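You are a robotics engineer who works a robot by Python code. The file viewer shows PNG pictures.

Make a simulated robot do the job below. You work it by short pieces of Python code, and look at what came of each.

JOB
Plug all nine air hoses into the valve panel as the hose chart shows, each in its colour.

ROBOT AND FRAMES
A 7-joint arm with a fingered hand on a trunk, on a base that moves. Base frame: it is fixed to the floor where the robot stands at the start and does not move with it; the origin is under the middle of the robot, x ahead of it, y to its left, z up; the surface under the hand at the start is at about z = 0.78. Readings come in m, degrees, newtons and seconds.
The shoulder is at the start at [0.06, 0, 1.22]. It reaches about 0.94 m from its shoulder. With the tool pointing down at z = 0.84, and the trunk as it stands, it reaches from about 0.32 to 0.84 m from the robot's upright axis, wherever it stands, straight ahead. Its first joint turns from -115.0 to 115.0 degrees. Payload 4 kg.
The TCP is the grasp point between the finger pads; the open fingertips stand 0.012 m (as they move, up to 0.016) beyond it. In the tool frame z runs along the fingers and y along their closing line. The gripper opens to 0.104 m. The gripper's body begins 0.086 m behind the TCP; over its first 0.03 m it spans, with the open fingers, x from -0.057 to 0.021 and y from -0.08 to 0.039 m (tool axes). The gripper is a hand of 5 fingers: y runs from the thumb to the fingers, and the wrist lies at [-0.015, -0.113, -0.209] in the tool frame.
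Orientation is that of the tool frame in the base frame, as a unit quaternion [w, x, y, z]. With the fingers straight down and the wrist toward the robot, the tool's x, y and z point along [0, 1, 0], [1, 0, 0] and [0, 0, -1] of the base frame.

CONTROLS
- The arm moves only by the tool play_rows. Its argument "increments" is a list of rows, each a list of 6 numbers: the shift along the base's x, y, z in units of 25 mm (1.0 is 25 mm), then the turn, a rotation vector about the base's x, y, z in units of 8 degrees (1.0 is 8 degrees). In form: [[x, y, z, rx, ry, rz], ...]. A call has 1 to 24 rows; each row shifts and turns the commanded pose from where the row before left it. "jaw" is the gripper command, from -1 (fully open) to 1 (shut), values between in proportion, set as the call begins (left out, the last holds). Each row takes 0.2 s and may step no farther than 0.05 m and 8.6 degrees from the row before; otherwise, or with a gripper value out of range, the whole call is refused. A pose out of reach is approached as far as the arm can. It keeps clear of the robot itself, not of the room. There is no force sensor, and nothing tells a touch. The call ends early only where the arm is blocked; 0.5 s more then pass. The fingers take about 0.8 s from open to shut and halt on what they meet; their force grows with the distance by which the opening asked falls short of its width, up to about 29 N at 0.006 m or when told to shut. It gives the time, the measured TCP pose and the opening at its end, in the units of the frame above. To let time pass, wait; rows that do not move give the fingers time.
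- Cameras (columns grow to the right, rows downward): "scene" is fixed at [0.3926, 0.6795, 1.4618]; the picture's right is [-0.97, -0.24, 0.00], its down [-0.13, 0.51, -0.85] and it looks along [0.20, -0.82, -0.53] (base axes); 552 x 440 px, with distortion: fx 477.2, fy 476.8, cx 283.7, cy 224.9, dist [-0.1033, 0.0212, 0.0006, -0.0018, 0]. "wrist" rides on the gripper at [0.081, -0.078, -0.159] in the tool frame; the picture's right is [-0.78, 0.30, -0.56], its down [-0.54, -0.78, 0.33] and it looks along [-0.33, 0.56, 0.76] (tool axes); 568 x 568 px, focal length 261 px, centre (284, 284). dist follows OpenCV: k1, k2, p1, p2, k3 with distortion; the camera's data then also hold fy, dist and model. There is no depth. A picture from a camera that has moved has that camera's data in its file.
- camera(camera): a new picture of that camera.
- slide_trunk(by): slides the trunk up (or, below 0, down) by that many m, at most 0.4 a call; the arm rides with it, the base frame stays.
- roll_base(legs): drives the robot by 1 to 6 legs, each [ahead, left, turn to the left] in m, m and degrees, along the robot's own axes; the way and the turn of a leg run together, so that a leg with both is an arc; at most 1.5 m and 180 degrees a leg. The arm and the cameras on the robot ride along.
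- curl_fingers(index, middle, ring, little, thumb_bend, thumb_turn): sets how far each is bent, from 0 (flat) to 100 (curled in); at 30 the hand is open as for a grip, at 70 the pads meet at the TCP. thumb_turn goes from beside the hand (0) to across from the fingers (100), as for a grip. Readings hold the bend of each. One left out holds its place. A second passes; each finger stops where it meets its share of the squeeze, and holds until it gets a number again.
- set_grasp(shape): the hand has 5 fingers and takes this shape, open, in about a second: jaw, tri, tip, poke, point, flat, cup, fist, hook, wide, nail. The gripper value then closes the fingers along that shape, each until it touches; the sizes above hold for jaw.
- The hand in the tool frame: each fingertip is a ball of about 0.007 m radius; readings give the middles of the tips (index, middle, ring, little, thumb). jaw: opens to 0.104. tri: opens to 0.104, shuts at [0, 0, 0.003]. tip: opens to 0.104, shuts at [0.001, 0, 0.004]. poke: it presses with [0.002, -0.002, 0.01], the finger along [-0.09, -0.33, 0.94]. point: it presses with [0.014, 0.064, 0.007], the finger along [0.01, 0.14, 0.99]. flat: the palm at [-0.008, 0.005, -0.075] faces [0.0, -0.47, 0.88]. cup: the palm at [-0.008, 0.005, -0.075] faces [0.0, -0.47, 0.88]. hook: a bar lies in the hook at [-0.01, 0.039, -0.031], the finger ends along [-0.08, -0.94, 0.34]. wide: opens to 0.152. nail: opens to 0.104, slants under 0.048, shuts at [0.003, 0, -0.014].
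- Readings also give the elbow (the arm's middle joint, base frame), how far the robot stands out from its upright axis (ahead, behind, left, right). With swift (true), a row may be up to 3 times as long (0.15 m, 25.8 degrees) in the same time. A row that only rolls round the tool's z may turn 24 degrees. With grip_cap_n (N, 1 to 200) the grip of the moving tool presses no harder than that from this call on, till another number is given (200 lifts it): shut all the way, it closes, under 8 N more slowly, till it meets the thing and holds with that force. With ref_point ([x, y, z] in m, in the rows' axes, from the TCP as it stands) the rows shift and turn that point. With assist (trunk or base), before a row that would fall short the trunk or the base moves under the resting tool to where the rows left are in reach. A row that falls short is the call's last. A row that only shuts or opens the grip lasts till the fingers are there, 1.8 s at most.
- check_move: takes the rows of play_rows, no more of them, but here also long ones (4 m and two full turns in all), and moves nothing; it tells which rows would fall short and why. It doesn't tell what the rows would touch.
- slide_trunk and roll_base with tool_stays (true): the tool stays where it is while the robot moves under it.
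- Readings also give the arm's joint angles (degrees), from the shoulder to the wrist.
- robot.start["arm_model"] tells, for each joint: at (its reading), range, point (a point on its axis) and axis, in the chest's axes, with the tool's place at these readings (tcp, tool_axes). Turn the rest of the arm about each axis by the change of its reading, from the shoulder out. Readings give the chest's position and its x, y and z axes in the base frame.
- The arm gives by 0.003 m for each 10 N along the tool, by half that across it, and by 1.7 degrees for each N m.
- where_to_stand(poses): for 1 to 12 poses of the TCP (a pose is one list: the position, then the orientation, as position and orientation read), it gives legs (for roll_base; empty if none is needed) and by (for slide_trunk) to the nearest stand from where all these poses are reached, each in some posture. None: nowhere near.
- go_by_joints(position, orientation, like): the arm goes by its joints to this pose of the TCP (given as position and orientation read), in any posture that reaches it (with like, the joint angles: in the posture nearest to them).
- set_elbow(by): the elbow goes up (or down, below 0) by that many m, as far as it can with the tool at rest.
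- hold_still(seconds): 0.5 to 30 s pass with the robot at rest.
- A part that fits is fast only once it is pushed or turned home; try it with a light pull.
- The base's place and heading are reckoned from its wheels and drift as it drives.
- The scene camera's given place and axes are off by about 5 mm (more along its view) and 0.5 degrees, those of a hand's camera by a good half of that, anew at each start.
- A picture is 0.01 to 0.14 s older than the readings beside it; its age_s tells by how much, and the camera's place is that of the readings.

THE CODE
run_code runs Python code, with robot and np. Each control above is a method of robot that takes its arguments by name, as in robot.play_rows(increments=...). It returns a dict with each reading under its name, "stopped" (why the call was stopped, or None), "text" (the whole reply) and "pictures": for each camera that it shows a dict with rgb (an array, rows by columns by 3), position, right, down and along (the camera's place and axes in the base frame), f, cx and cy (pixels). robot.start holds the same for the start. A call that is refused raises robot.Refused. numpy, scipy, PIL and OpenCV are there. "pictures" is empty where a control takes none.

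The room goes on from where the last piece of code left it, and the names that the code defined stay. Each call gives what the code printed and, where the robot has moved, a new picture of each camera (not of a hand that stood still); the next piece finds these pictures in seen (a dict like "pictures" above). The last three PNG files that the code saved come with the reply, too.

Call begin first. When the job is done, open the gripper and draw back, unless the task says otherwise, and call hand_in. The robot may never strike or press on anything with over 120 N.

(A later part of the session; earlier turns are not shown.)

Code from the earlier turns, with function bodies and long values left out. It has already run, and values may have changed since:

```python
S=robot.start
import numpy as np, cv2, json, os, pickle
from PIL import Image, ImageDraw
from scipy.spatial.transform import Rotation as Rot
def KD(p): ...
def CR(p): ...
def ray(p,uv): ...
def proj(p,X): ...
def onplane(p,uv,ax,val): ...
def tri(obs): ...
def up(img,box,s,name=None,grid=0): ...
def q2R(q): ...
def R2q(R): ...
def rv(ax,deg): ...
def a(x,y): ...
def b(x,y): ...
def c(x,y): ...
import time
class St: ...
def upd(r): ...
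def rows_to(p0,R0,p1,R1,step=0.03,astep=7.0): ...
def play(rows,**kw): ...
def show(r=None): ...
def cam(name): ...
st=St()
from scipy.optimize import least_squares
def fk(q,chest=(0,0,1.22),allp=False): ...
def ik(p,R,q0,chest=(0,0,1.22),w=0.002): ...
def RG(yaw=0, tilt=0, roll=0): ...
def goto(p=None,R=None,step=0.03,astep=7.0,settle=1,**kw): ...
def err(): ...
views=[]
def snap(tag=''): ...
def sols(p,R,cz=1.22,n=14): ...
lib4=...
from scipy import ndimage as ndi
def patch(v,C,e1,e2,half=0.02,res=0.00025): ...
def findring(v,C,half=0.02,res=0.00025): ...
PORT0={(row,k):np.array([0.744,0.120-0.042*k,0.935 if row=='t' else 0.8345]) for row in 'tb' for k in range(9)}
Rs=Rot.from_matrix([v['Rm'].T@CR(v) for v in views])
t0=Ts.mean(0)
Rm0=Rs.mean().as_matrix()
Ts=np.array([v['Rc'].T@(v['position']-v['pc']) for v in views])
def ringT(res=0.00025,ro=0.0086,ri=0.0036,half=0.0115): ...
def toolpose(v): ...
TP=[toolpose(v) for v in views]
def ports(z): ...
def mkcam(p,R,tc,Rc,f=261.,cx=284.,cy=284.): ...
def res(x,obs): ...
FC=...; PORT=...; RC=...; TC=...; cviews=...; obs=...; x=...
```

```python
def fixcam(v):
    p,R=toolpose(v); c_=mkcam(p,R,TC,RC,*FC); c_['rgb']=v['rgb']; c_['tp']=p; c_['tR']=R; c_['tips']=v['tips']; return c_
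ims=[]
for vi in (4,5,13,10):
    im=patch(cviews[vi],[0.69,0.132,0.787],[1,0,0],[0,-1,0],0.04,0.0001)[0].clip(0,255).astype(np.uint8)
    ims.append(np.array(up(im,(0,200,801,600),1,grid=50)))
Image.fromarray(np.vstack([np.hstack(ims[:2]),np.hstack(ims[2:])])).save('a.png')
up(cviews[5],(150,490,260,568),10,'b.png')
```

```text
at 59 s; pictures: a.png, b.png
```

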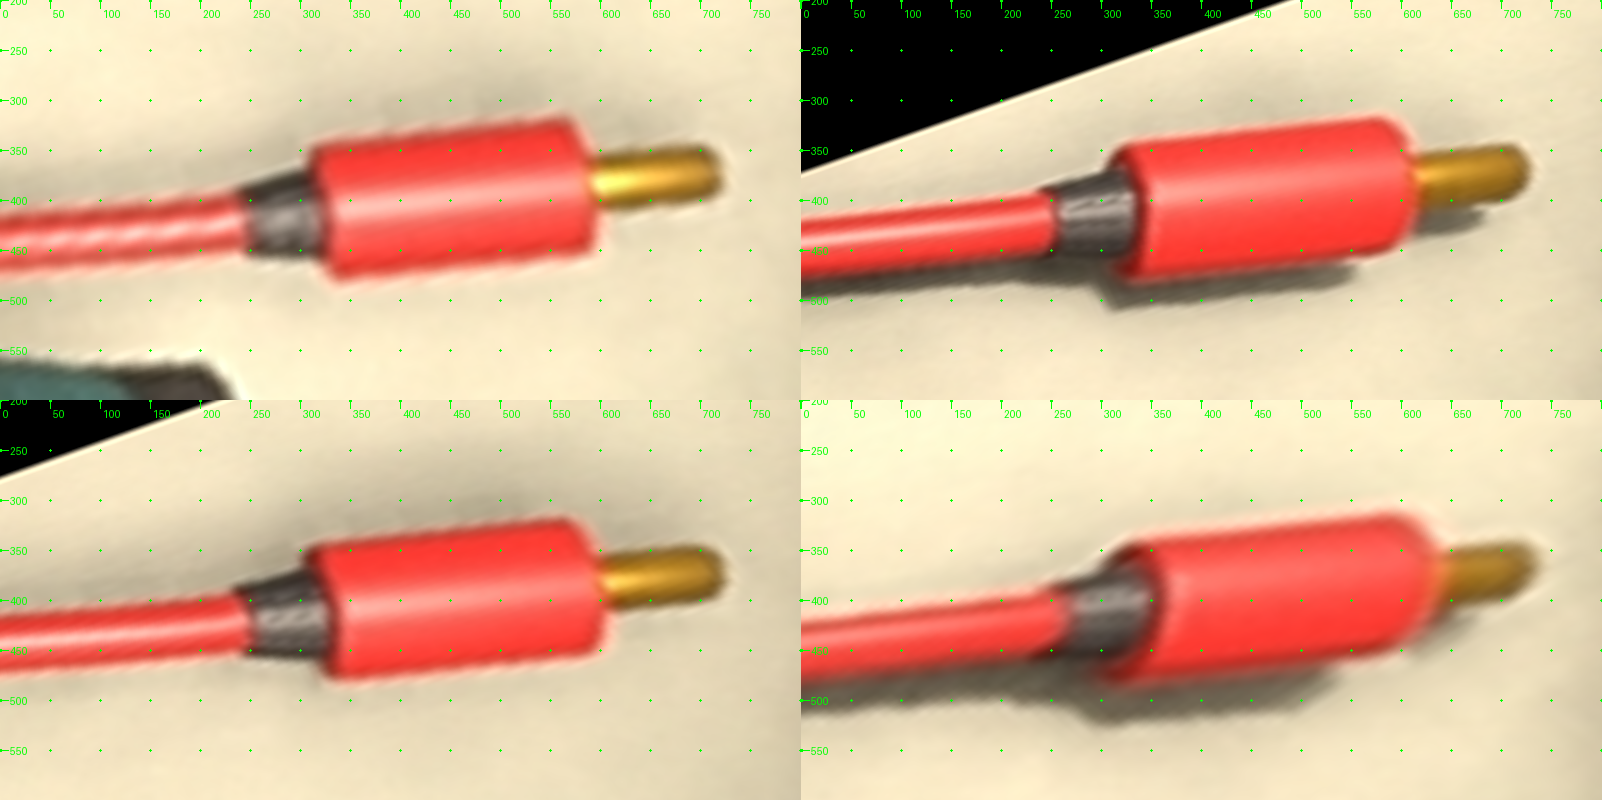

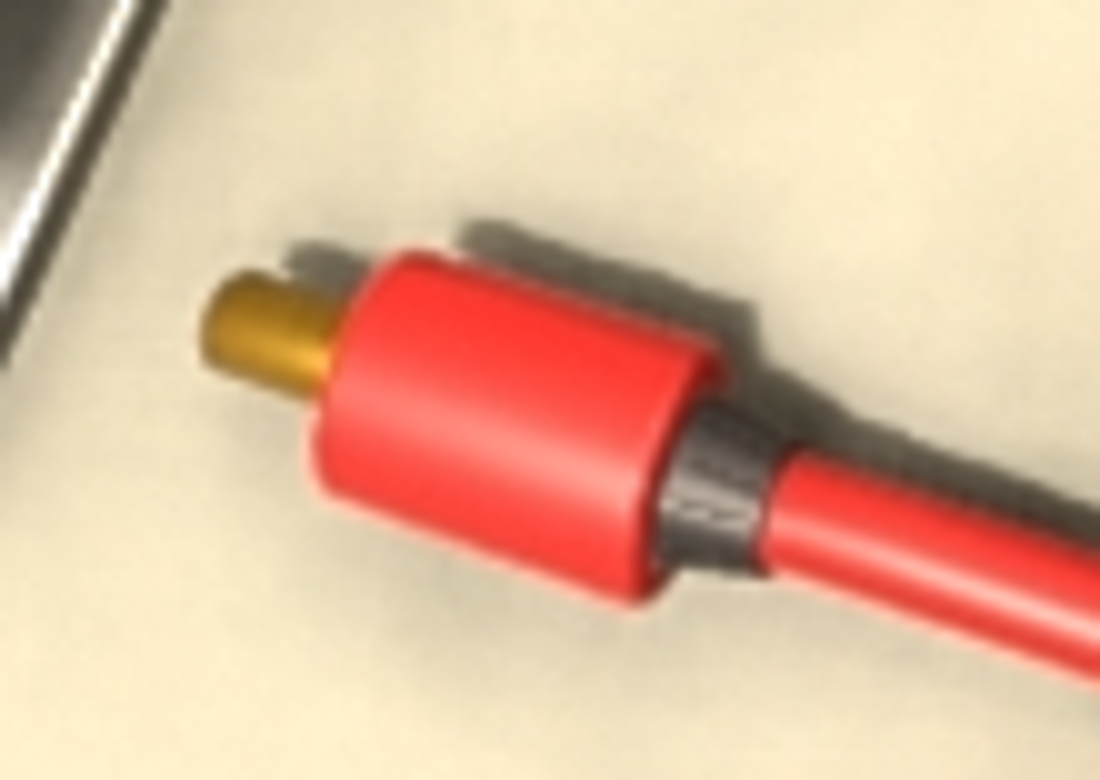

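```python
lib5=r'''
def nrm(v): v=np.array(v,float); return v/np.linalg.norm(v)
def cls(c):
    r,g,b=np.maximum(c,1.0)
    if r>1.55*g and r>1.55*b and r>70 and g<1.5*b+12: return 'R'
    if b>1.3*r and b>70: return 'B'
    if g>1.35*b and r>1.5*b and r<1.75*g and r>=0.95*g and r>55: return 'Y'
    if max(c)<125 and max(c)-min(c)<35: return 'K'
    return '-'
SL,RS,PL,RP=0.013,0.007,0.014,0.003
def edge_samples(v,c,a,pin=True):
    # (part, s, radius, kind, side/angle)
    S=[]; e=np.array(v['position'])-c; sc_=e@a
    for s in np.linspace(-0.011,0.011,12):
        for sd in (1,-1): S.append(('sl',s,RS,'side',sd))
    if pin:
        hid=max(0,-(sc_-SL)/np.linalg.norm(e-sc_*a))*0.0065
        for s in np.linspace(SL+0.0018+hid,SL+PL-0.002,7):
            for sd in (1,-1): S.append(('pin',s,RP,'side',sd))
        for ph in (-25,0,25): S.append(('pin',SL+PL,RP*0.85,'front',ph))
    for ph in (-55,-45,-36,36,45,55): S.append(('sl',SL,RS*0.95,'front',ph)); 
    for ph in (-58,-50,50,58): S.append(('sl',-SL,RS*0.95,'back',ph))
    for s in (-0.016,-0.0175,-0.019):
        for sd in (1,-1): S.append(('boot',s,0.0045-(-s-0.013)/8,'side',sd))
    return S
def edge_points(v,c,a,S):
    e=np.array(v['position'])-c; ep=e-(e@a)*a; D=np.linalg.norm(ep); u=ep/D; w=np.cross(a,u)
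    X=[];T=[];O=[]
    for part,s,r,kind,k in S:
        if kind=='side':
            n=u*r/D+k*w*np.sqrt(1-(r/D)**2); X.append(c+s*a+r*n); T.append(a); O.append(n)
        else:
            sg=1 if kind=='front' else -1
            near=1 if sg*((e@a)-s)<0 else -1
            ph=np.radians(k); n=near*u*np.cos(ph)+w*np.sin(ph)
            X.append(c+s*a+r*n); T.append(np.cross(a,n)); O.append(sg*a)
    X=np.array(X); uv=proj(v,X); t=proj(v,X+1e-4*np.array(T))-uv; o=proj(v,X+1e-4*np.array(O))-uv
    n=np.c_[t[:,1],-t[:,0]]; n/=np.linalg.norm(n,axis=1)[:,None]+1e-12; n*=np.sign((n*o).sum(1))[:,None]
    return uv,n
def measure_edges(v,c,a,col,rng_,pin=True):
    S=edge_samples(v,c,a,pin); uv,n=edge_points(v,c,a,S)
    img=v['rgb'].astype(np.float32); H,W=img.shape[:2]
    ppm=v['f']/np.linalg.norm(c-v['position'])*0.001
    d=np.arange(-rng_-3,rng_+3.01,0.25); G=(uv[:,None,:]+d[None,:,None]*n[:,None,:]).astype(np.float32)
    P=cv2.remap(img,G[...,0],G[...,1],cv2.INTER_LINEAR)
    out=[]; k=6 if ppm>0.9 else 4
    for i,s in enumerate(S):
        if not(5<uv[i,0]<W-5 and 5<uv[i,1]<H-5): continue
        want={'sl':col,'pin':'Y','boot':'K'}[s[0]]
        p=P[i]; best=None
        g=np.linalg.norm(p[4:]-p[:-4],axis=1); 
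        for j in range(12,len(d)-12):
            gj=g[j-2]
            if gj<14 or gj<g[j-3] or gj<g[j-1]: continue
            ci=p[j-k-2:j-k+2].mean(0); co=p[j+k-1:j+k+3].mean(0)
            if cls(ci)!=want or np.linalg.norm(ci-co)<35: continue
            if cls(co)==want and np.linalg.norm(ci-co)<60: continue
            sc_=gj*np.exp(-0.5*(d[j]/(rng_*0.8))**2)
            if best is None or sc_>best[0]: best=(sc_,j,ci,co)
        if best is None: continue
        _,j,ci,co=best; f=((p-co)@(ci-co))/((ci-co)@(ci-co))
        js=[m for m in range(j-4,j+4) if f[m]>=0.5>f[m+1]]
        if not js: continue
        m=min(js,key=lambda m:abs(m-j)); dd=d[m]+0.25*(f[m]-0.5)/(f[m]-f[m+1])
        out.append((s,uv[i]+dd*n[i],n[i]))
    return out
def fitplug(vs,c0,a0,col,prior=None,ranges=(5,3,2,1.5),pin=True,sig=0.3):
    c0=np.array(c0,float); a0=nrm(a0); b1=nrm(np.cross(a0,[0.01,0.02,1] if abs(a0[2])<.9 else [1,0,0])); b2=np.cross(a0,b1)
    def un(x): return c0+x[:3]*1e-3,nrm(a0+(x[3]*b1+x[4]*b2)*np.pi/180)
    x=np.zeros(6)
    for rg in ranges:
        c,a=un(x); M=[measure_edges(v,c,a,col,rg if v['f']<400 else min(rg,2),pin) for v in vs]
        def f(x):
            c,a=un(x); out=[]
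            for v,m in zip(vs,M):
                if len(m)<2: continue
                uv,_=edge_points(v,c,a,[e[0] for e in m]); r=((uv-np.array([e[1] for e in m]))*np.array([e[2] for e in m])).sum(1)+x[5]
                r=r/sig; k=max(1.0,rg/1.5); out+=list(np.sign(r)*k*np.sqrt(np.log1p((r/k)**2)))
            f.n=len(out)
            out+=list(x[:3]/15)+list(x[3:5]/20)+[(x[5]-EB)/0.1]
            if prior: out+=list(prior(c,a))
            return np.array(out)
        s=least_squares(f,x,diff_step=None,x_scale=1.0,max_nfev=25); x=s.x
    c,a=un(x); cov=np.linalg.inv(s.jac.T@s.jac)
    return dict(c=c,a=a,n=[len(m) for m in M],rms=float(np.sqrt(np.mean(s.fun[:f.n]**2))*sig) if f.n else 9,M=M,sd=np.sqrt(np.diag(cov)),eb=x[5],tip=c+a*(SL+PL))
EB=0.0
def overlay(v,c,a,M=None,half=0.04,size=600,pts=(),centre=None):
    cc=c if centre is None else centre
    u=proj(v,cc); h=int(max(14,half*v['f']/((cc-v['position'])@CR(v))[2])); s=size/(2*h); x0,y0=int(u[0])-h,int(u[1])-h
    im=up(v,(x0,y0,x0+2*h,y0+2*h),s).resize((size,size)); d=ImageDraw.Draw(im)
    def dot(p,col,r=1.2): X,Y=(p[0]-x0+.5)*s,(p[1]-y0+.5)*s; d.ellipse([X-r,Y-r,X+r,Y+r],fill=col)
    if a is not None:
        uv,_=edge_points(v,c,a,edge_samples(v,c,a))
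        for p in uv: dot(p,(0,255,0),1.5)
    for e in (M or []): dot(e[1],(255,255,255),0.8)
    for X in pts: dot(proj(v,X),(0,255,255),2)
    return np.array(im)
def tile(ims,name,cols=3):
    ims=list(ims)
    while len(ims)%cols and len(ims)>cols: ims.append(np.zeros_like(ims[0]))
    Image.fromarray(np.vstack([np.hstack(ims[i:i+cols]) for i in range(0,len(ims),cols)])).save(name)
def ya(a): return np.round([np.degrees(np.arctan2(a[1],a[0])),np.degrees(np.arcsin(a[2]))],1)
'''
open('lib5.py','w').write(lib5); exec(lib5)
COL='RRBRBBYRB'
init=[(0.695,0.132),(0.696,0.066),(0.692,0.029),(0.693,-0.011),(0.692,-0.052),(0.692,-0.094),(0.694,-0.136),(0.692,-0.175),(0.69,-0.218)]
FAR=[];ims=[]
t_=time.time()
for i,(x_,y_) in enumerate(init):
    vs=[cviews[k] for k in (1,2,4,8,9,11,12)]
    F=fitplug(vs,[x_,y_,0.787],[1,0,0],COL[i],ranges=(7,4,2,1.5)); FAR.append(F)
    print(i+1,COL[i],F['c'],ya(F['a']),F['n'],round(F['rms'],2),round(F['eb'],2))
    ims.append(overlay(vs[2],F['c'],F['a'],F['M'][2],size=450))
tile(ims,'a.png'); print(time.time()-t_)
```

```text
1 R [0.6949 0.132  0.7869] [ 6.2 -0.2] [55, 0, 57, 13, 0, 52, 56] 0.18 -0.23
2 R [0.696  0.0667 0.7872] [0.1 0. ] [55, 0, 55, 48, 51, 53, 55] 0.18 -0.22
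3 B [0.6923 0.0289 0.7874] [ 1.5 -0.5] [57, 49, 48, 50, 44, 55, 51] 0.17 -0.15
4 R [ 0.6926 -0.0107  0.7871] [0.1 0.1] [54, 54, 54, 53, 53, 55, 55] 0.17 -0.21
5 B [ 0.6927 -0.0527  0.7872] [-0.1 -0.5] [57, 56, 53, 55, 54, 41, 19] 0.18 -0.12
6 B [ 0.6924 -0.0946  0.7872] [-0.  -0.3] [53, 55, 53, 54, 53, 21, 0] 0.17 -0.09
7 Y [ 0.6921 -0.1361  0.7895] [-1.  -4.7] [51, 53, 47, 52, 53, 0, 0] 0.21 -0.13
8 R [ 0.6878 -0.1799  0.7873] [-0.6 -0.8] [51, 52, 52, 27, 22, 30, 2] 0.18 -0.11
9 B [ 0.6857 -0.2187  0.797 ] [10.6  7.5] [19, 13, 49, 0, 0, 17, 0] 0.31 -0.08
57.534234285354614
at 59 s; pictures: a.png
```

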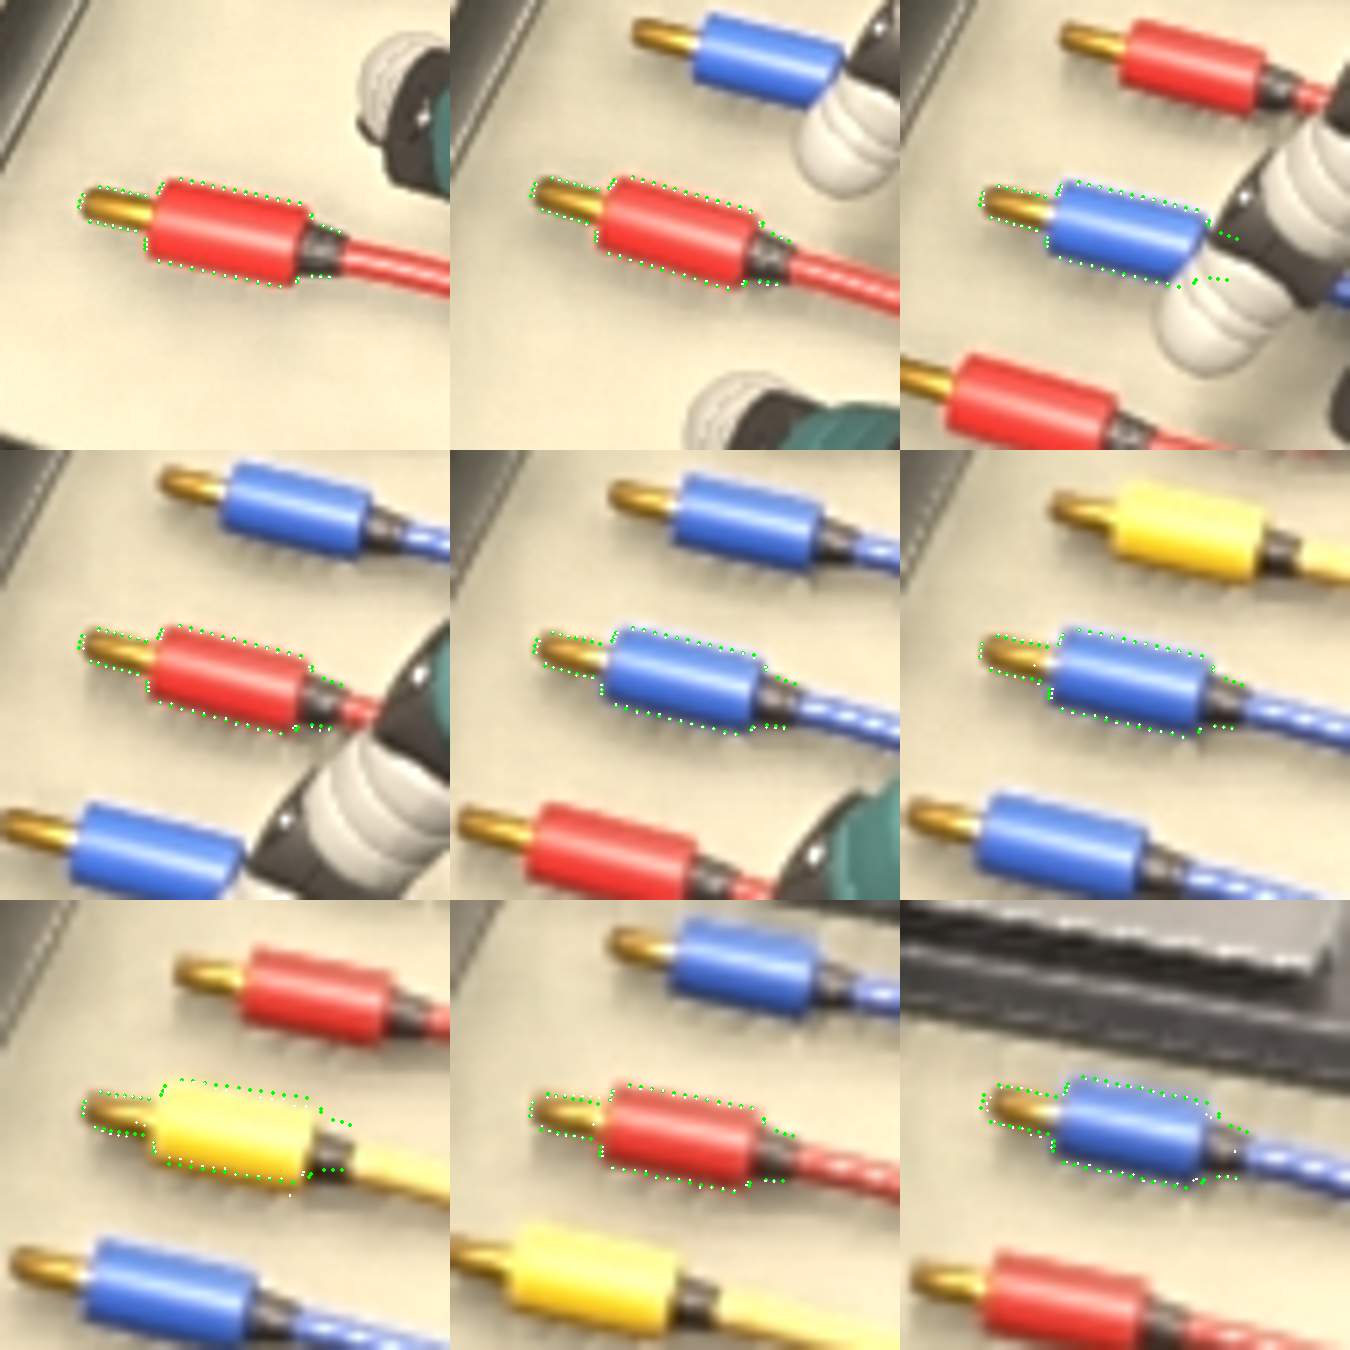

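```python
lib6=r'''
def CR(p):
    if '_R' not in p:
        M=np.array([p['right'],p['down'],p['along']],float).T
        u,s,vt=np.linalg.svd(M); p['_R']=u@vt
    return p['_R']
def proj(p,X):
    X=np.array(X,float); one=X.ndim==1; Xc=(np.atleast_2d(X)-p['position'])@CR(p)
    x=Xc[:,0]/Xc[:,2]; y=Xc[:,1]/Xc[:,2]
    if 'dist' in p:
        k1,k2,p1,p2,k3=p['dist']; r2=x*x+y*y; k=1+k1*r2+k2*r2*r2+k3*r2**3
        x,y=x*k+2*p1*x*y+p2*(r2+2*x*x),y*k+p1*(r2+2*y*y)+2*p2*x*y
    uv=np.c_[x*p['f']+p['cx'],y*p.get('fy',p['f'])+p['cy']]
    return uv[0] if one else uv
def edge_points(v,c,a,S):
    e=np.array(v['position'])-c; ea=e@a; ep=e-ea*a; D=np.linalg.norm(ep); u=ep/D; w=np.cross(a,u)
    s=np.array([q[1] for q in S]); r=np.array([q[2] for q in S]); k=np.array([q[4] for q in S],float)
    side=np.array([q[3]=='side' for q in S]); sg=np.array([1. if q[3]=='front' else -1. for q in S])
    near=np.where(sg*(ea-s)<0,1.,-1.); ph=np.radians(k)
    cu=np.where(side,r/D,near*np.cos(ph)); cw=np.where(side,k*np.sqrt(1-(r/D)**2),np.sin(ph))
    n=cu[:,None]*u+cw[:,None]*w; X=c+s[:,None]*a+r[:,None]*n
    T=np.where(side[:,None],a,cu[:,None]*w-cw[:,None]*u); O=np.where(side[:,None],n,sg[:,None]*a)
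    N=len(S); U=proj(v,np.vstack([X,X+1e-4*T,X+1e-4*O])); uv=U[:N]; t=U[N:2*N]-uv; o=U[2*N:]-uv
    n=np.c_[t[:,1],-t[:,0]]; n/=np.linalg.norm(n,axis=1)[:,None]+1e-12; n*=np.sign((n*o).sum(1))[:,None]
    return uv,n
EB=-0.16
ZT=0.7872
def tprior(c,a): return [(c[2]-ZT)/0.0003,a[2]/0.01]
PT=np.array([0.0005,0,0.0037])
def tcp_for(c,R): return np.array(c)-R@PT
def look(): return fixcam(snap())
'''
open('lib6.py','w').write(lib6); exec(lib6)
t_=time.time()
for i in (6,7,8):
    vs=[cviews[k] for k in (1,2,6,7,8)]
    F=fitplug(vs,[0.692,init[i][1]-0.002,0.787],[1,0,0],COL[i],prior=tprior,ranges=(7,4,2,1.5)); FAR[i]=F
    print(i+1,COL[i],F['c'],ya(F['a']),F['n'],round(F['rms'],2),round(F['eb'],2))
print(time.time()-t_)
F=FAR[0]; Rg=RG(ya(F['a'])[0],33)
goto([0.64,0.12,0.88],Rg,jaw=0.48)
goto(tcp_for(F['c']+[0,0,0.02],Rg),Rg,step=0.015,settle=3); show(); print(err(),st.r['fingertips'])
v=look(); F2=fitplug([v],F['c'],F['a'],'R',prior=tprior); print(F2['c'],ya(F2['a']),F2['n'],F2['rms'])
tile([overlay(v,F2['c'],F2['a'],F2['M'][0],half=0.06,size=800)],'a.png')
```

```text
7 Y [ 0.6924 -0.1365  0.7878] [ 0.1 -0.7] [51, 51, 53, 56, 54] 0.22 -0.13
8 R [ 0.6878 -0.18    0.7873] [-0.3 -0.1] [52, 52, 33, 55, 27] 0.16 -0.15
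9 B [ 0.6877 -0.2344  0.7874] [-2.4 -0.3] [53, 47, 43, 57, 0] 0.16 -0.06
5.212455987930298
{'t': 62.5, 'position': [0.6917, 0.1319, 0.8089], 'orientation': [-0.013, 0.957, 0.054, 0.283], 'grip_width': 0.0235, 'bend': [59.0, 93.0, 95.0, 96.0, 61.0, 100.0], 'joint angles': [-10.1, 85.8, 26.6, 63.6, 79.7, -62.9, 1.2], 'elbow': [0.4036, 0.0609, 1.2467]}
(array([-0.8,  0.1, -0.8]), array([-0.33,  0.03,  0.16])) [[0.0003, 0.0203, 0.0041], [-0.0095, -0.0041, -0.0467], [-0.0251, -0.0065, -0.0556], [-0.0379, -0.0083, -0.0628], [0.0003, -0.0211, 0.0026]]
[0.6942 0.1323 0.7871] [6.1 0. ] [46] 0.19031803946876696
at 63 s; pictures: scene, wrist, a.png
```

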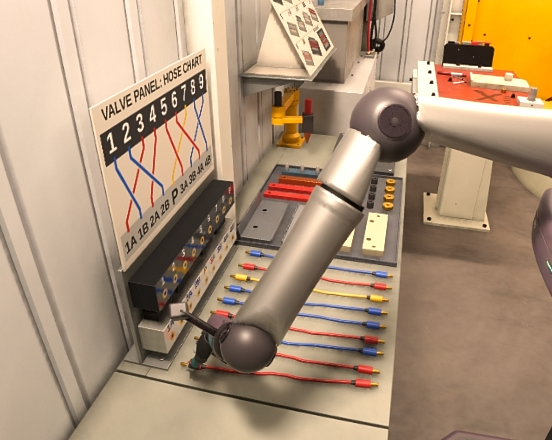

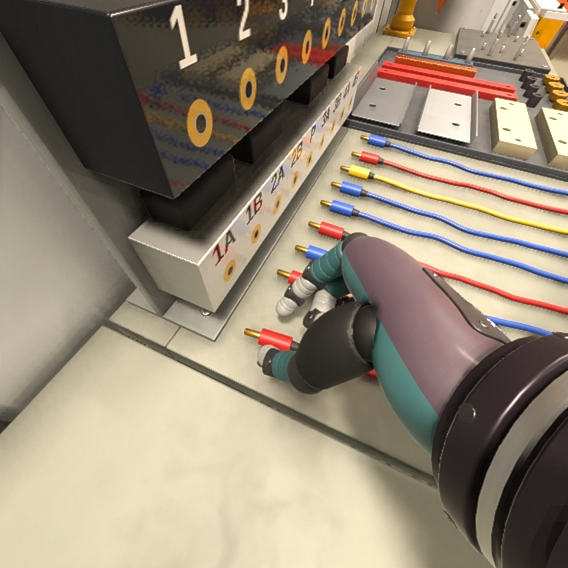

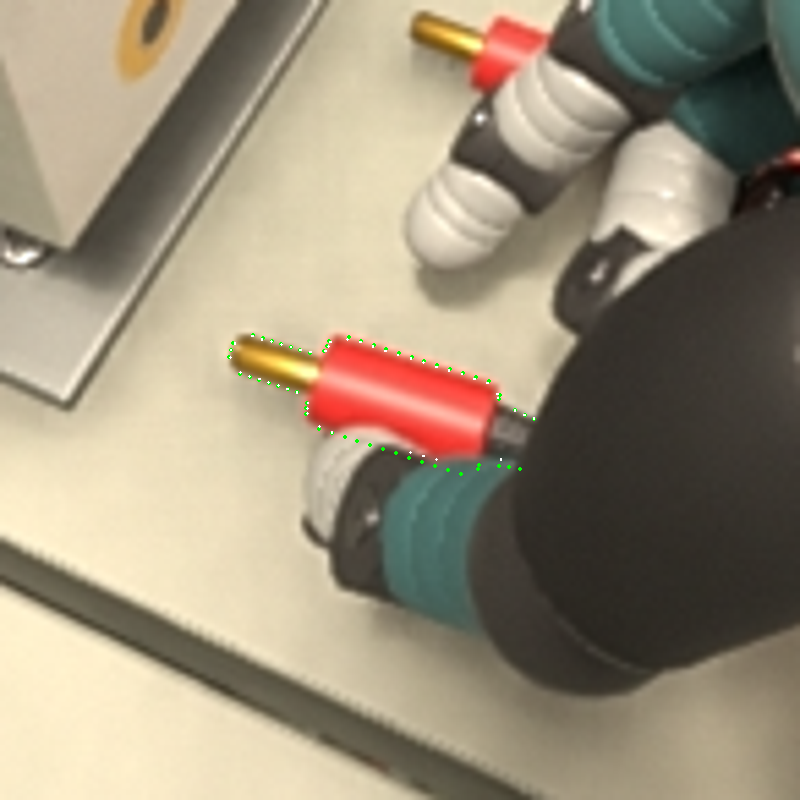

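```python
cg=F['c'].copy(); cg[2]=ZT+0.0008
goto(tcp_for(cg,Rg),Rg,step=0.006,settle=3); print(err(),st.r['fingertips'])
v0=look()
r=play([[0]*6],jaw=1,grip_cap_n=6); print(r['t'],r['grip_width'],r['bend'],r['fingertips'],err())
r=play([[0]*6]*3); v1=look()
r=play([[0]*6]*4,jaw=1,grip_cap_n=200); print(r['t'],r['grip_width'],r['bend'],r['fingertips'],err())
v2=look()
ims=[]
for v in (v0,v1,v2):
    G=fitplug([v],F['c'],F['a'],'R',prior=tprior); print(G['c'],ya(G['a']),G['n'],G['rms'], 'tool',v['tR'].T@(G['c']-v['tp']))
    ims.append(overlay(v,G['c'],G['a'],G['M'][0],half=0.04,size=600))
tile(ims,'a.png')
```

```text
(array([-0.7, -0.7,  2.7]), array([-0.11, -0.06,  0.23])) [[0.0003, 0.0203, 0.0041], [-0.0095, -0.0041, -0.0467], [-0.0251, -0.0065, -0.0556], [-0.0379, -0.0083, -0.0628], [0.001, -0.0211, 0.0034]]
65.0 0.0028 [64.0, 93.0, 95.0, 96.0, 67.0, 100.0] [[0.0008, 0.0111, 0.0048], [-0.0095, -0.0041, -0.0467], [-0.0251, -0.0065, -0.0556], [-0.0379, -0.0083, -0.0628], [0.0011, -0.015, 0.004]] (array([-0.6, -0.4,  3. ]), array([-0.22, -0.07,  0.19]))
66.9 0.0046 [68.0, 100.0, 100.0, 100.0, 66.0, 100.0] [[0.0011, 0.0085, 0.0043], [-0.0093, -0.0018, -0.0582], [-0.0244, -0.0037, -0.0649], [-0.0368, -0.0062, -0.0698], [0.0031, -0.0115, 0.0036]] (array([-0.6, -0.5,  2.6]), array([-0.18, -0.07,  0.08]))
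[0.6944 0.1328 0.787 ] [6.2 0.1] [57] 0.16942115687444367 tool [-0.001  -0.0008  0.0059]
[0.694  0.1335 0.7871] [6.4 0. ] [42] 0.14805385295403314 tool [-0.0013 -0.0016  0.0053]
[0.694  0.1332 0.7871] [ 6.6 -0. ] [41] 0.21820332613468232 tool [-0.0014 -0.0012  0.0055]
at 67 s; pictures: scene, wrist, a.png
```

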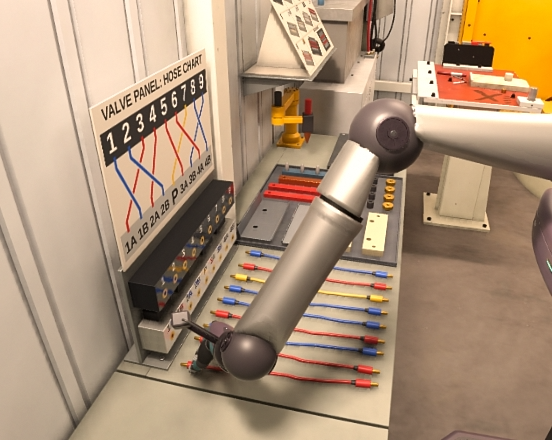

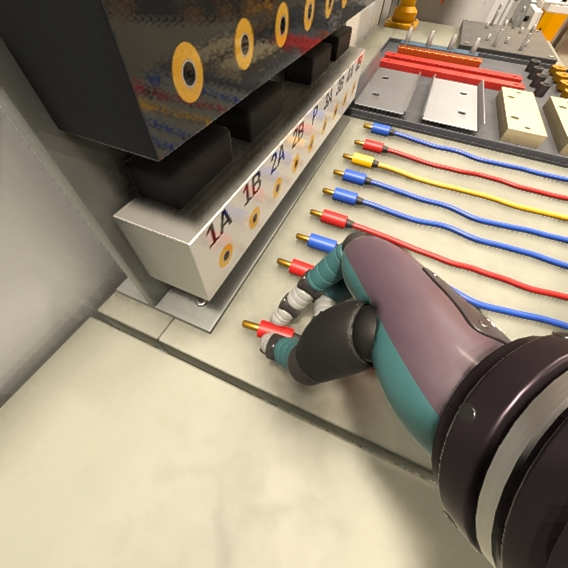

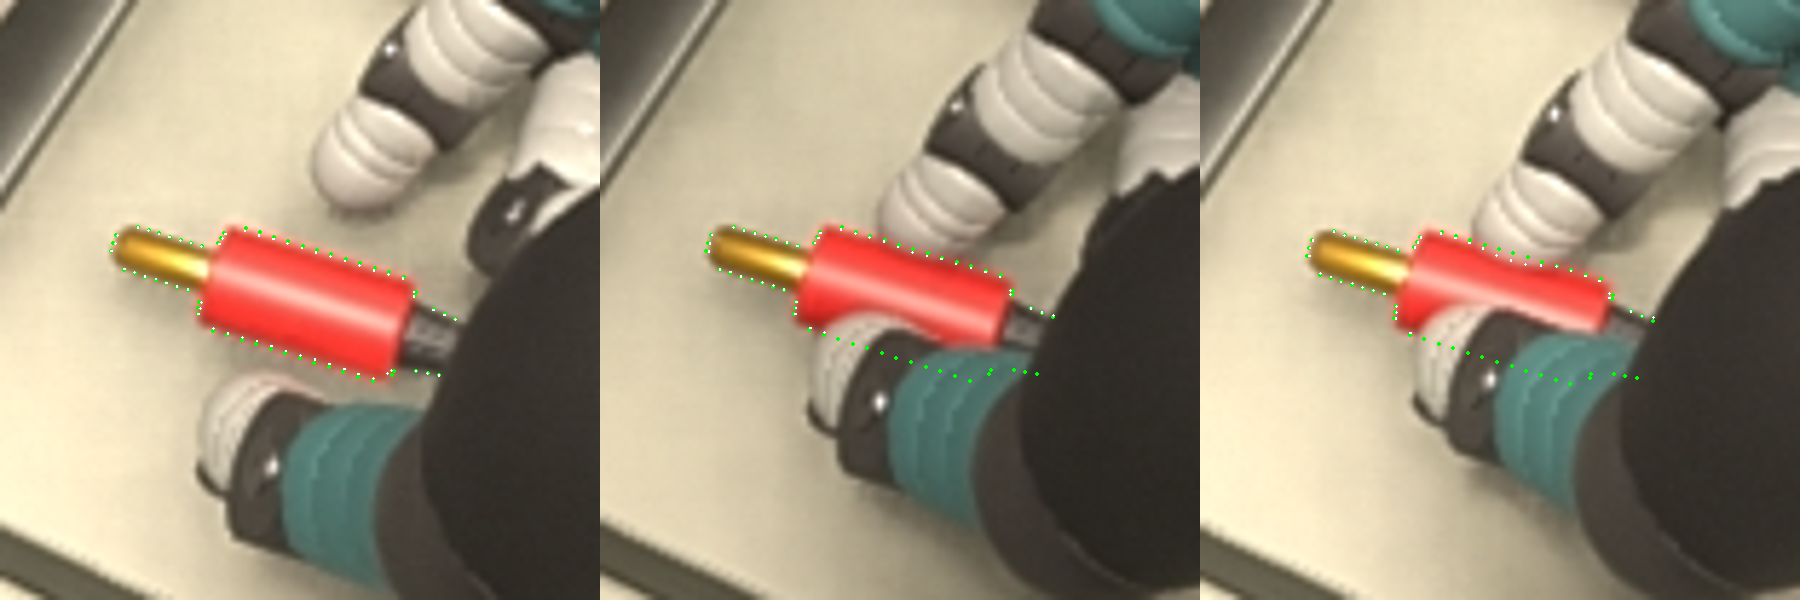

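```python
def inhand(v,ct,at,col,sy=0.0005,**kw):
    R,p=v['tR'],v['tp']; tm=(v['tips'][0]+v['tips'][4])/2
    def pr(c,a):
        c_=R.T@(c-p); a_=R.T@a; d=tm-c_; d=d-(d@a_)*a_
        return [d[1]/sy,np.linalg.norm(d)/0.004]
    G=fitplug([v],p+R@ct,R@at,col,prior=pr,**kw)
    G['ct']=R.T@(G['c']-p); G['at']=R.T@G['a']; return G
ct=v2['tR'].T@(G['c']-v2['tp']); at=v2['tR'].T@G['a']; print(ct,at)
ims=[]
for dz in (0.012,0.04):
    goto(st.pc+[0,0,dz],step=0.006,settle=3); print(st.r['grip_width'],st.r['fingertips'],err())
    v=look(); G=inhand(v,ct,at,'R'); ct,at=G['ct'],G['at']; print(G['c'],ya(G['a']),G['n'],G['rms'],ct,at,G['sd'])
    ims.append(overlay(v,G['c'],G['a'],G['M'][0],half=0.04,size=600))
s_=cam('scene'); ims.append(overlay(s_,G['c'],G['a'],half=0.06,size=600))
tile(ims,'a.png'); up(s_,(130,280,400,420),5,'b.png')
```

```text
[-0.0014 -0.0012  0.0055] [ 0.8378 -0.0057  0.546 ]
0.0046 [[0.0005, 0.0091, 0.004], [-0.0086, -0.0017, -0.0597], [-0.0248, -0.0037, -0.067], [-0.0375, -0.0048, -0.0708], [0.001, -0.0128, 0.003]] (array([ 0.4,  0.4, -0.1]), array([-0.33,  0.07,  0.16]))
[0.6941 0.1333 0.7976] [ 7.4 -1. ] [43] 0.22634923992985725 [-0.0015 -0.0016  0.0052] [ 0.8293 -0.0178  0.5584] [0.2072 0.355  0.8574 0.5849 1.3162 0.0664]
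0.0047 [[0.0005, 0.0091, 0.004], [-0.0086, -0.0017, -0.0597], [-0.0248, -0.0037, -0.067], [-0.0375, -0.0048, -0.0708], [0.001, -0.0128, 0.003]] (array([-1.9, -1. ,  0.5]), array([-0.29, -0.07,  0.05]))
[0.6935 0.1324 0.8369] [ 7.2 -0.9] [42] 0.20992324706120172 [-0.0018 -0.0013  0.0059] [ 0.8295 -0.0158  0.5583] [0.2501 0.4008 0.9576 0.6214 1.3672 0.0642]
at 70 s; pictures: scene, wrist, a.png, b.png
```

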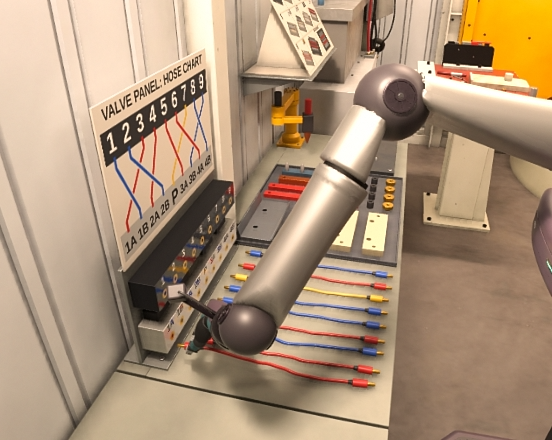

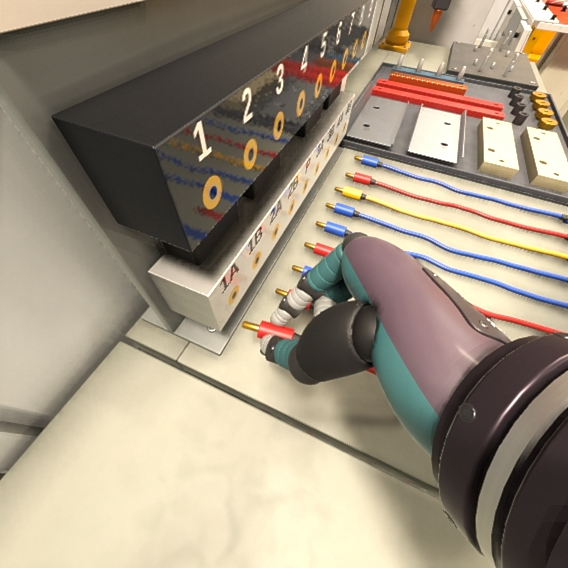

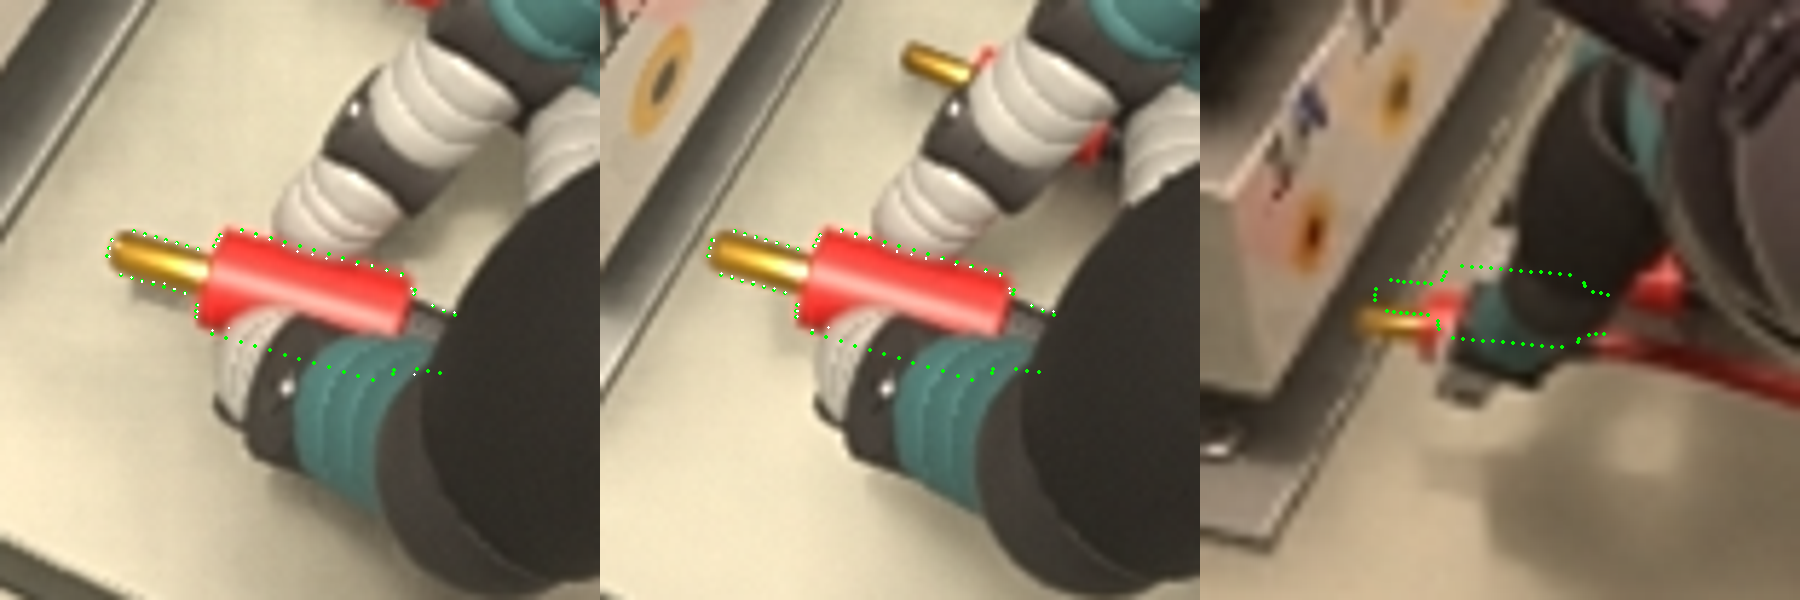

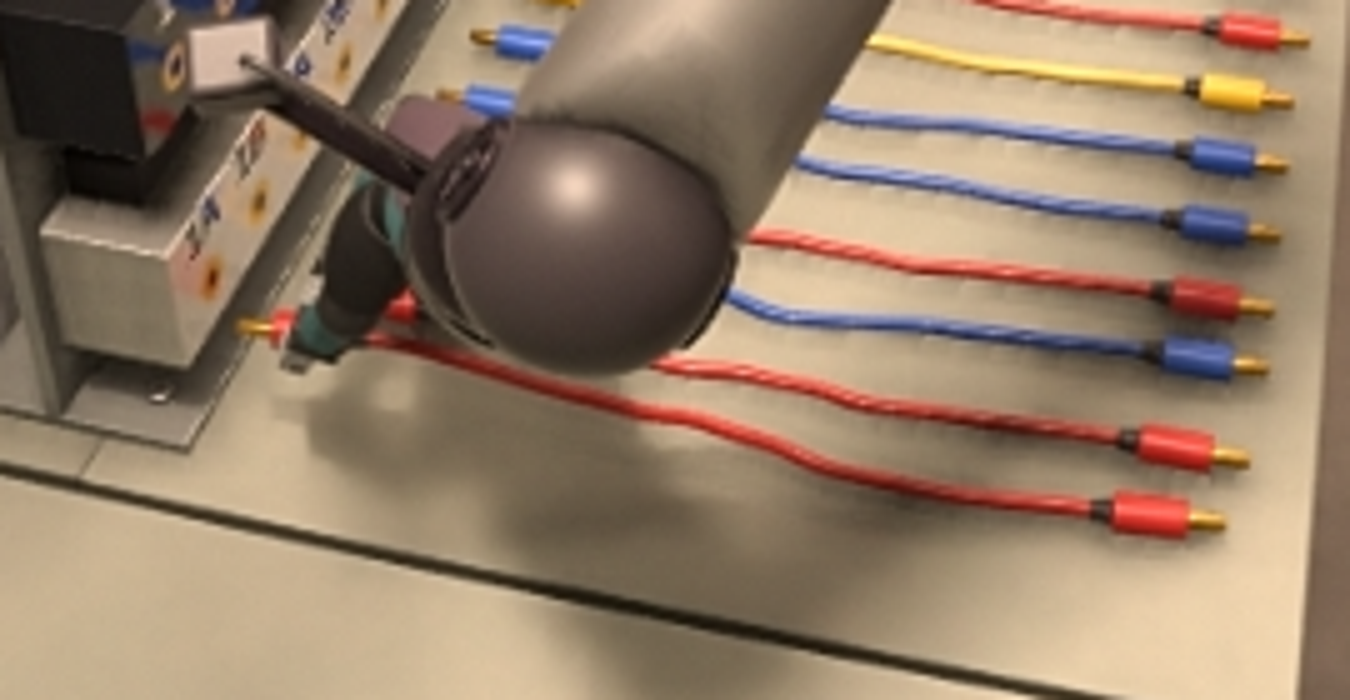

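```python
# calibrate the scene camera from the start picture
sc0=dict(S['pictures']['scene']); sobs=[]
for key,C in PORT.items():
    o=findring(sc0,C,half=0.026)
    if o and o[1]>0.6: sobs.append((C,o[0],key,o[1]))
print([(o[2],round(o[3],2)) for o in sobs])
def sccam(x):
    M=Rot.from_rotvec(x[3:6]).as_matrix()@CR(sc0)
    return dict(position=sc0['position']+x[:3],right=M[:,0],down=M[:,1],along=M[:,2],f=sc0['f'],fy=sc0['fy'],cx=sc0['cx'],cy=sc0['cy'],dist=sc0['dist'])
f=lambda x: np.r_[((proj(sccam(x),[o[0] for o in sobs])-np.array([o[1] for o in sobs]))/0.15).ravel(),x[:3]/0.006,x[3:]/0.009]
s=least_squares(f,np.zeros(6),loss='soft_l1',x_scale=0.005); SCX=s.x; print(SCX,(s.fun[:-6]*.15).round(2))
def scene():
    v=sccam(SCX); v['rgb']=cam('scene')['rgb']; return v
sv=scene(); G2=fitplug([v,sv],G['c'],G['a'],'R',ranges=(2,1.5)); print(G2['c'],G['c'],ya(G2['a']),G2['n'],G2['sd'])
ims=[overlay(sv,G['c'],G['a'],G2['M'][1],half=0.06,size=600)]
goto(tcp_for([0.69,0.20,0.88],RG(15,33)),RG(15,33),step=0.012)
goto(tcp_for([0.69,0.27,0.95],RG(20,33)),RG(20,33),step=0.012,settle=3); show()
v=look(); G=inhand(v,ct,at,'R'); print(G['c'],ya(G['a']),G['n'],G['rms'],G['ct'],G['at'])
ims.append(overlay(v,G['c'],G['a'],G['M'][0],half=0.04,size=600)); tile(ims,'a.png')
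```

```text
[(('t', 0), 0.74), (('t', 1), 0.71), (('t', 2), 0.65), (('t', 3), 0.65), (('t', 4), 0.68), (('t', 5), 0.73), (('t', 6), 0.72), (('t', 7), 0.69), (('t', 8), 0.65), (('b', 0), 0.76), (('b', 1), 0.75), (('b', 2), 0.73), (('b', 3), 0.73), (('b', 4), 0.72), (('b', 5), 0.71), (('b', 6), 0.69), (('b', 7), 0.68), (('b', 8), 0.7)]
[ 0.0026 -0.006  -0.0004 -0.0015  0.0027 -0.0022] [ 0.04 -0.22 -0.16  0.19  0.07 -0.36  0.08 -0.49 -0.05  0.26 -0.01  0.03 -0.04  0.26  0.02  0.06 -0.02  0.04  0.03  0.13 -0.03  0.04  0.05 -0.05 -0.   -0.08
 -0.14  0.25 -0.03  0.02 -0.   -0.04  0.12 -0.19  0.03 -0.16]
[0.6933 0.1326 0.8372] [0.6935 0.1324 0.8369] [ 7.3 -0.2] [43, 26] [0.1609 0.2533 0.5648 0.5739 1.2121 0.0516]
{'t': 76.3, 'position': [0.6889, 0.2698, 0.9534], 'orientation': [-0.045, 0.945, 0.166, 0.278], 'grip_width': 0.0046, 'bend': [67.0, 100.0, 100.0, 100.0, 66.0, 100.0], 'joint angles': [-17.0, 71.4, 34.4, 67.2, 84.6, -67.8, -13.1], 'elbow': [0.3772, 0.0997, 1.3312]}
[0.6894 0.2719 0.9474] [20.2  2.3] [42] 0.19855415666561332 [-0.0015 -0.0021  0.0062] [ 0.8624 -0.0073  0.5061]
at 76 s; pictures: scene, wrist, a.png
```

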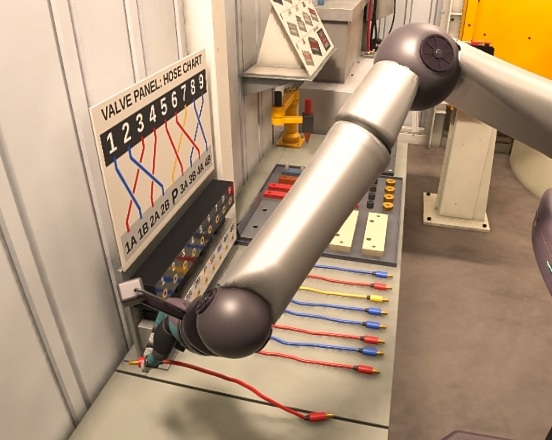

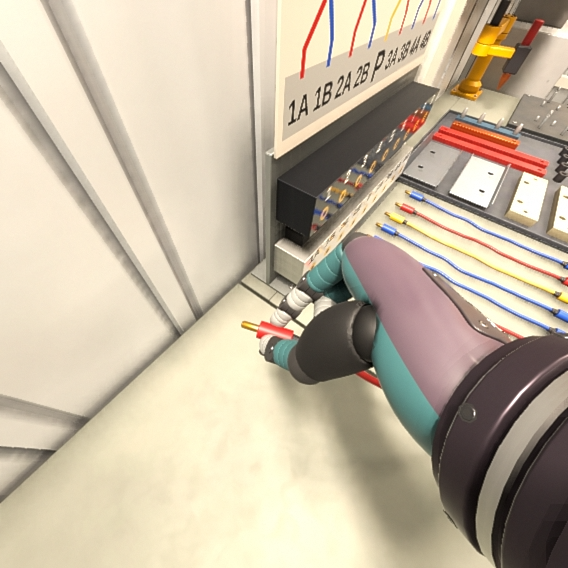

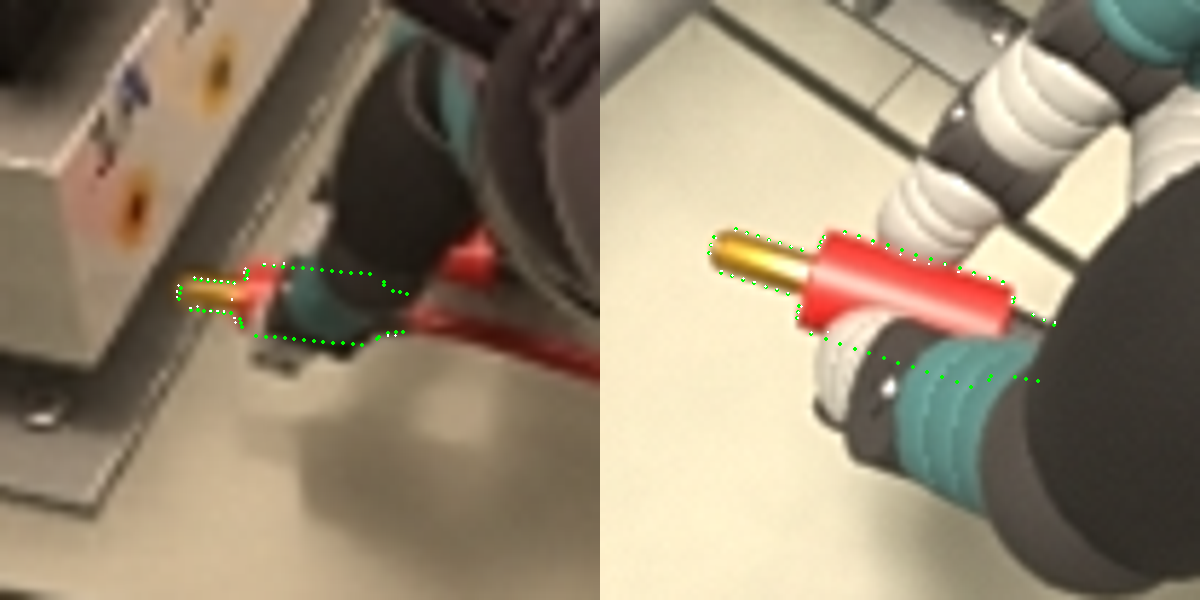

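```python
sv=scene(); G2=fitplug([v,sv],G['c'],G['a'],'R',ranges=(2,1.5)); print(G2['c'],G['c'],ya(G2['a']),G2['n'],G2['sd'])
Rg=RG(5,33)
goto(tcp_for([0.71,0.26,0.83],Rg),Rg,step=0.012)
goto(tcp_for([0.71,0.26,0.7905],Rg),Rg,step=0.006,settle=2); print(err())
v=look(); G=inhand(v,ct,at,'R'); print(G['c'],ya(G['a']),G['n'],G['rms'],G['ct'],G['at'])
r=play([[0]*6]*4,jaw=0.48); print(r['grip_width'],r['fingertips'])
goto(st.pc+[-0.02,0,0.06],step=0.015)
F=FAR[1]; Rg=RG(ya(F['a'])[0],33)
goto(tcp_for(F['c']+[-0.02,0,0.06],Rg),Rg)
goto(tcp_for(F['c']+[0,0,0.02],Rg),Rg,step=0.015,settle=3)
v=look(); F2=fitplug([v],F['c'],F['a'],'R',prior=tprior); print(F2['c'],ya(F2['a']),F2['n'],F2['rms'],F['c'])
tile([overlay(v,F2['c'],F2['a'],F2['M'][0],half=0.06,size=600)],'a.png')
```

```text
[0.6897 0.2716 0.9465] [0.6894 0.2719 0.9474] [20.2  2.3] [42, 30] [0.1398 0.1537 0.3396 0.4462 0.829  0.0422]
(array([-0.8, -0.4,  0.7]), array([-0.34,  0.18,  0.16]))
[0.7093 0.2616 0.7877] [ 4.8 -0.7] [42] 0.21881159038889825 [-0.0015 -0.002   0.0061] [0.8328 0.0075 0.5535]
0.0282 [[-0.0005, 0.0207, 0.004], [-0.0093, -0.0028, -0.0473], [-0.025, -0.0074, -0.056], [-0.0364, -0.0076, -0.062], [0.0012, -0.0222, 0.0028]]
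[0.6954 0.0675 0.7871] [-0.3 -0. ] [46] 0.16968732221138608 [0.696  0.0667 0.7872]
at 90 s; pictures: scene, wrist, a.png
```

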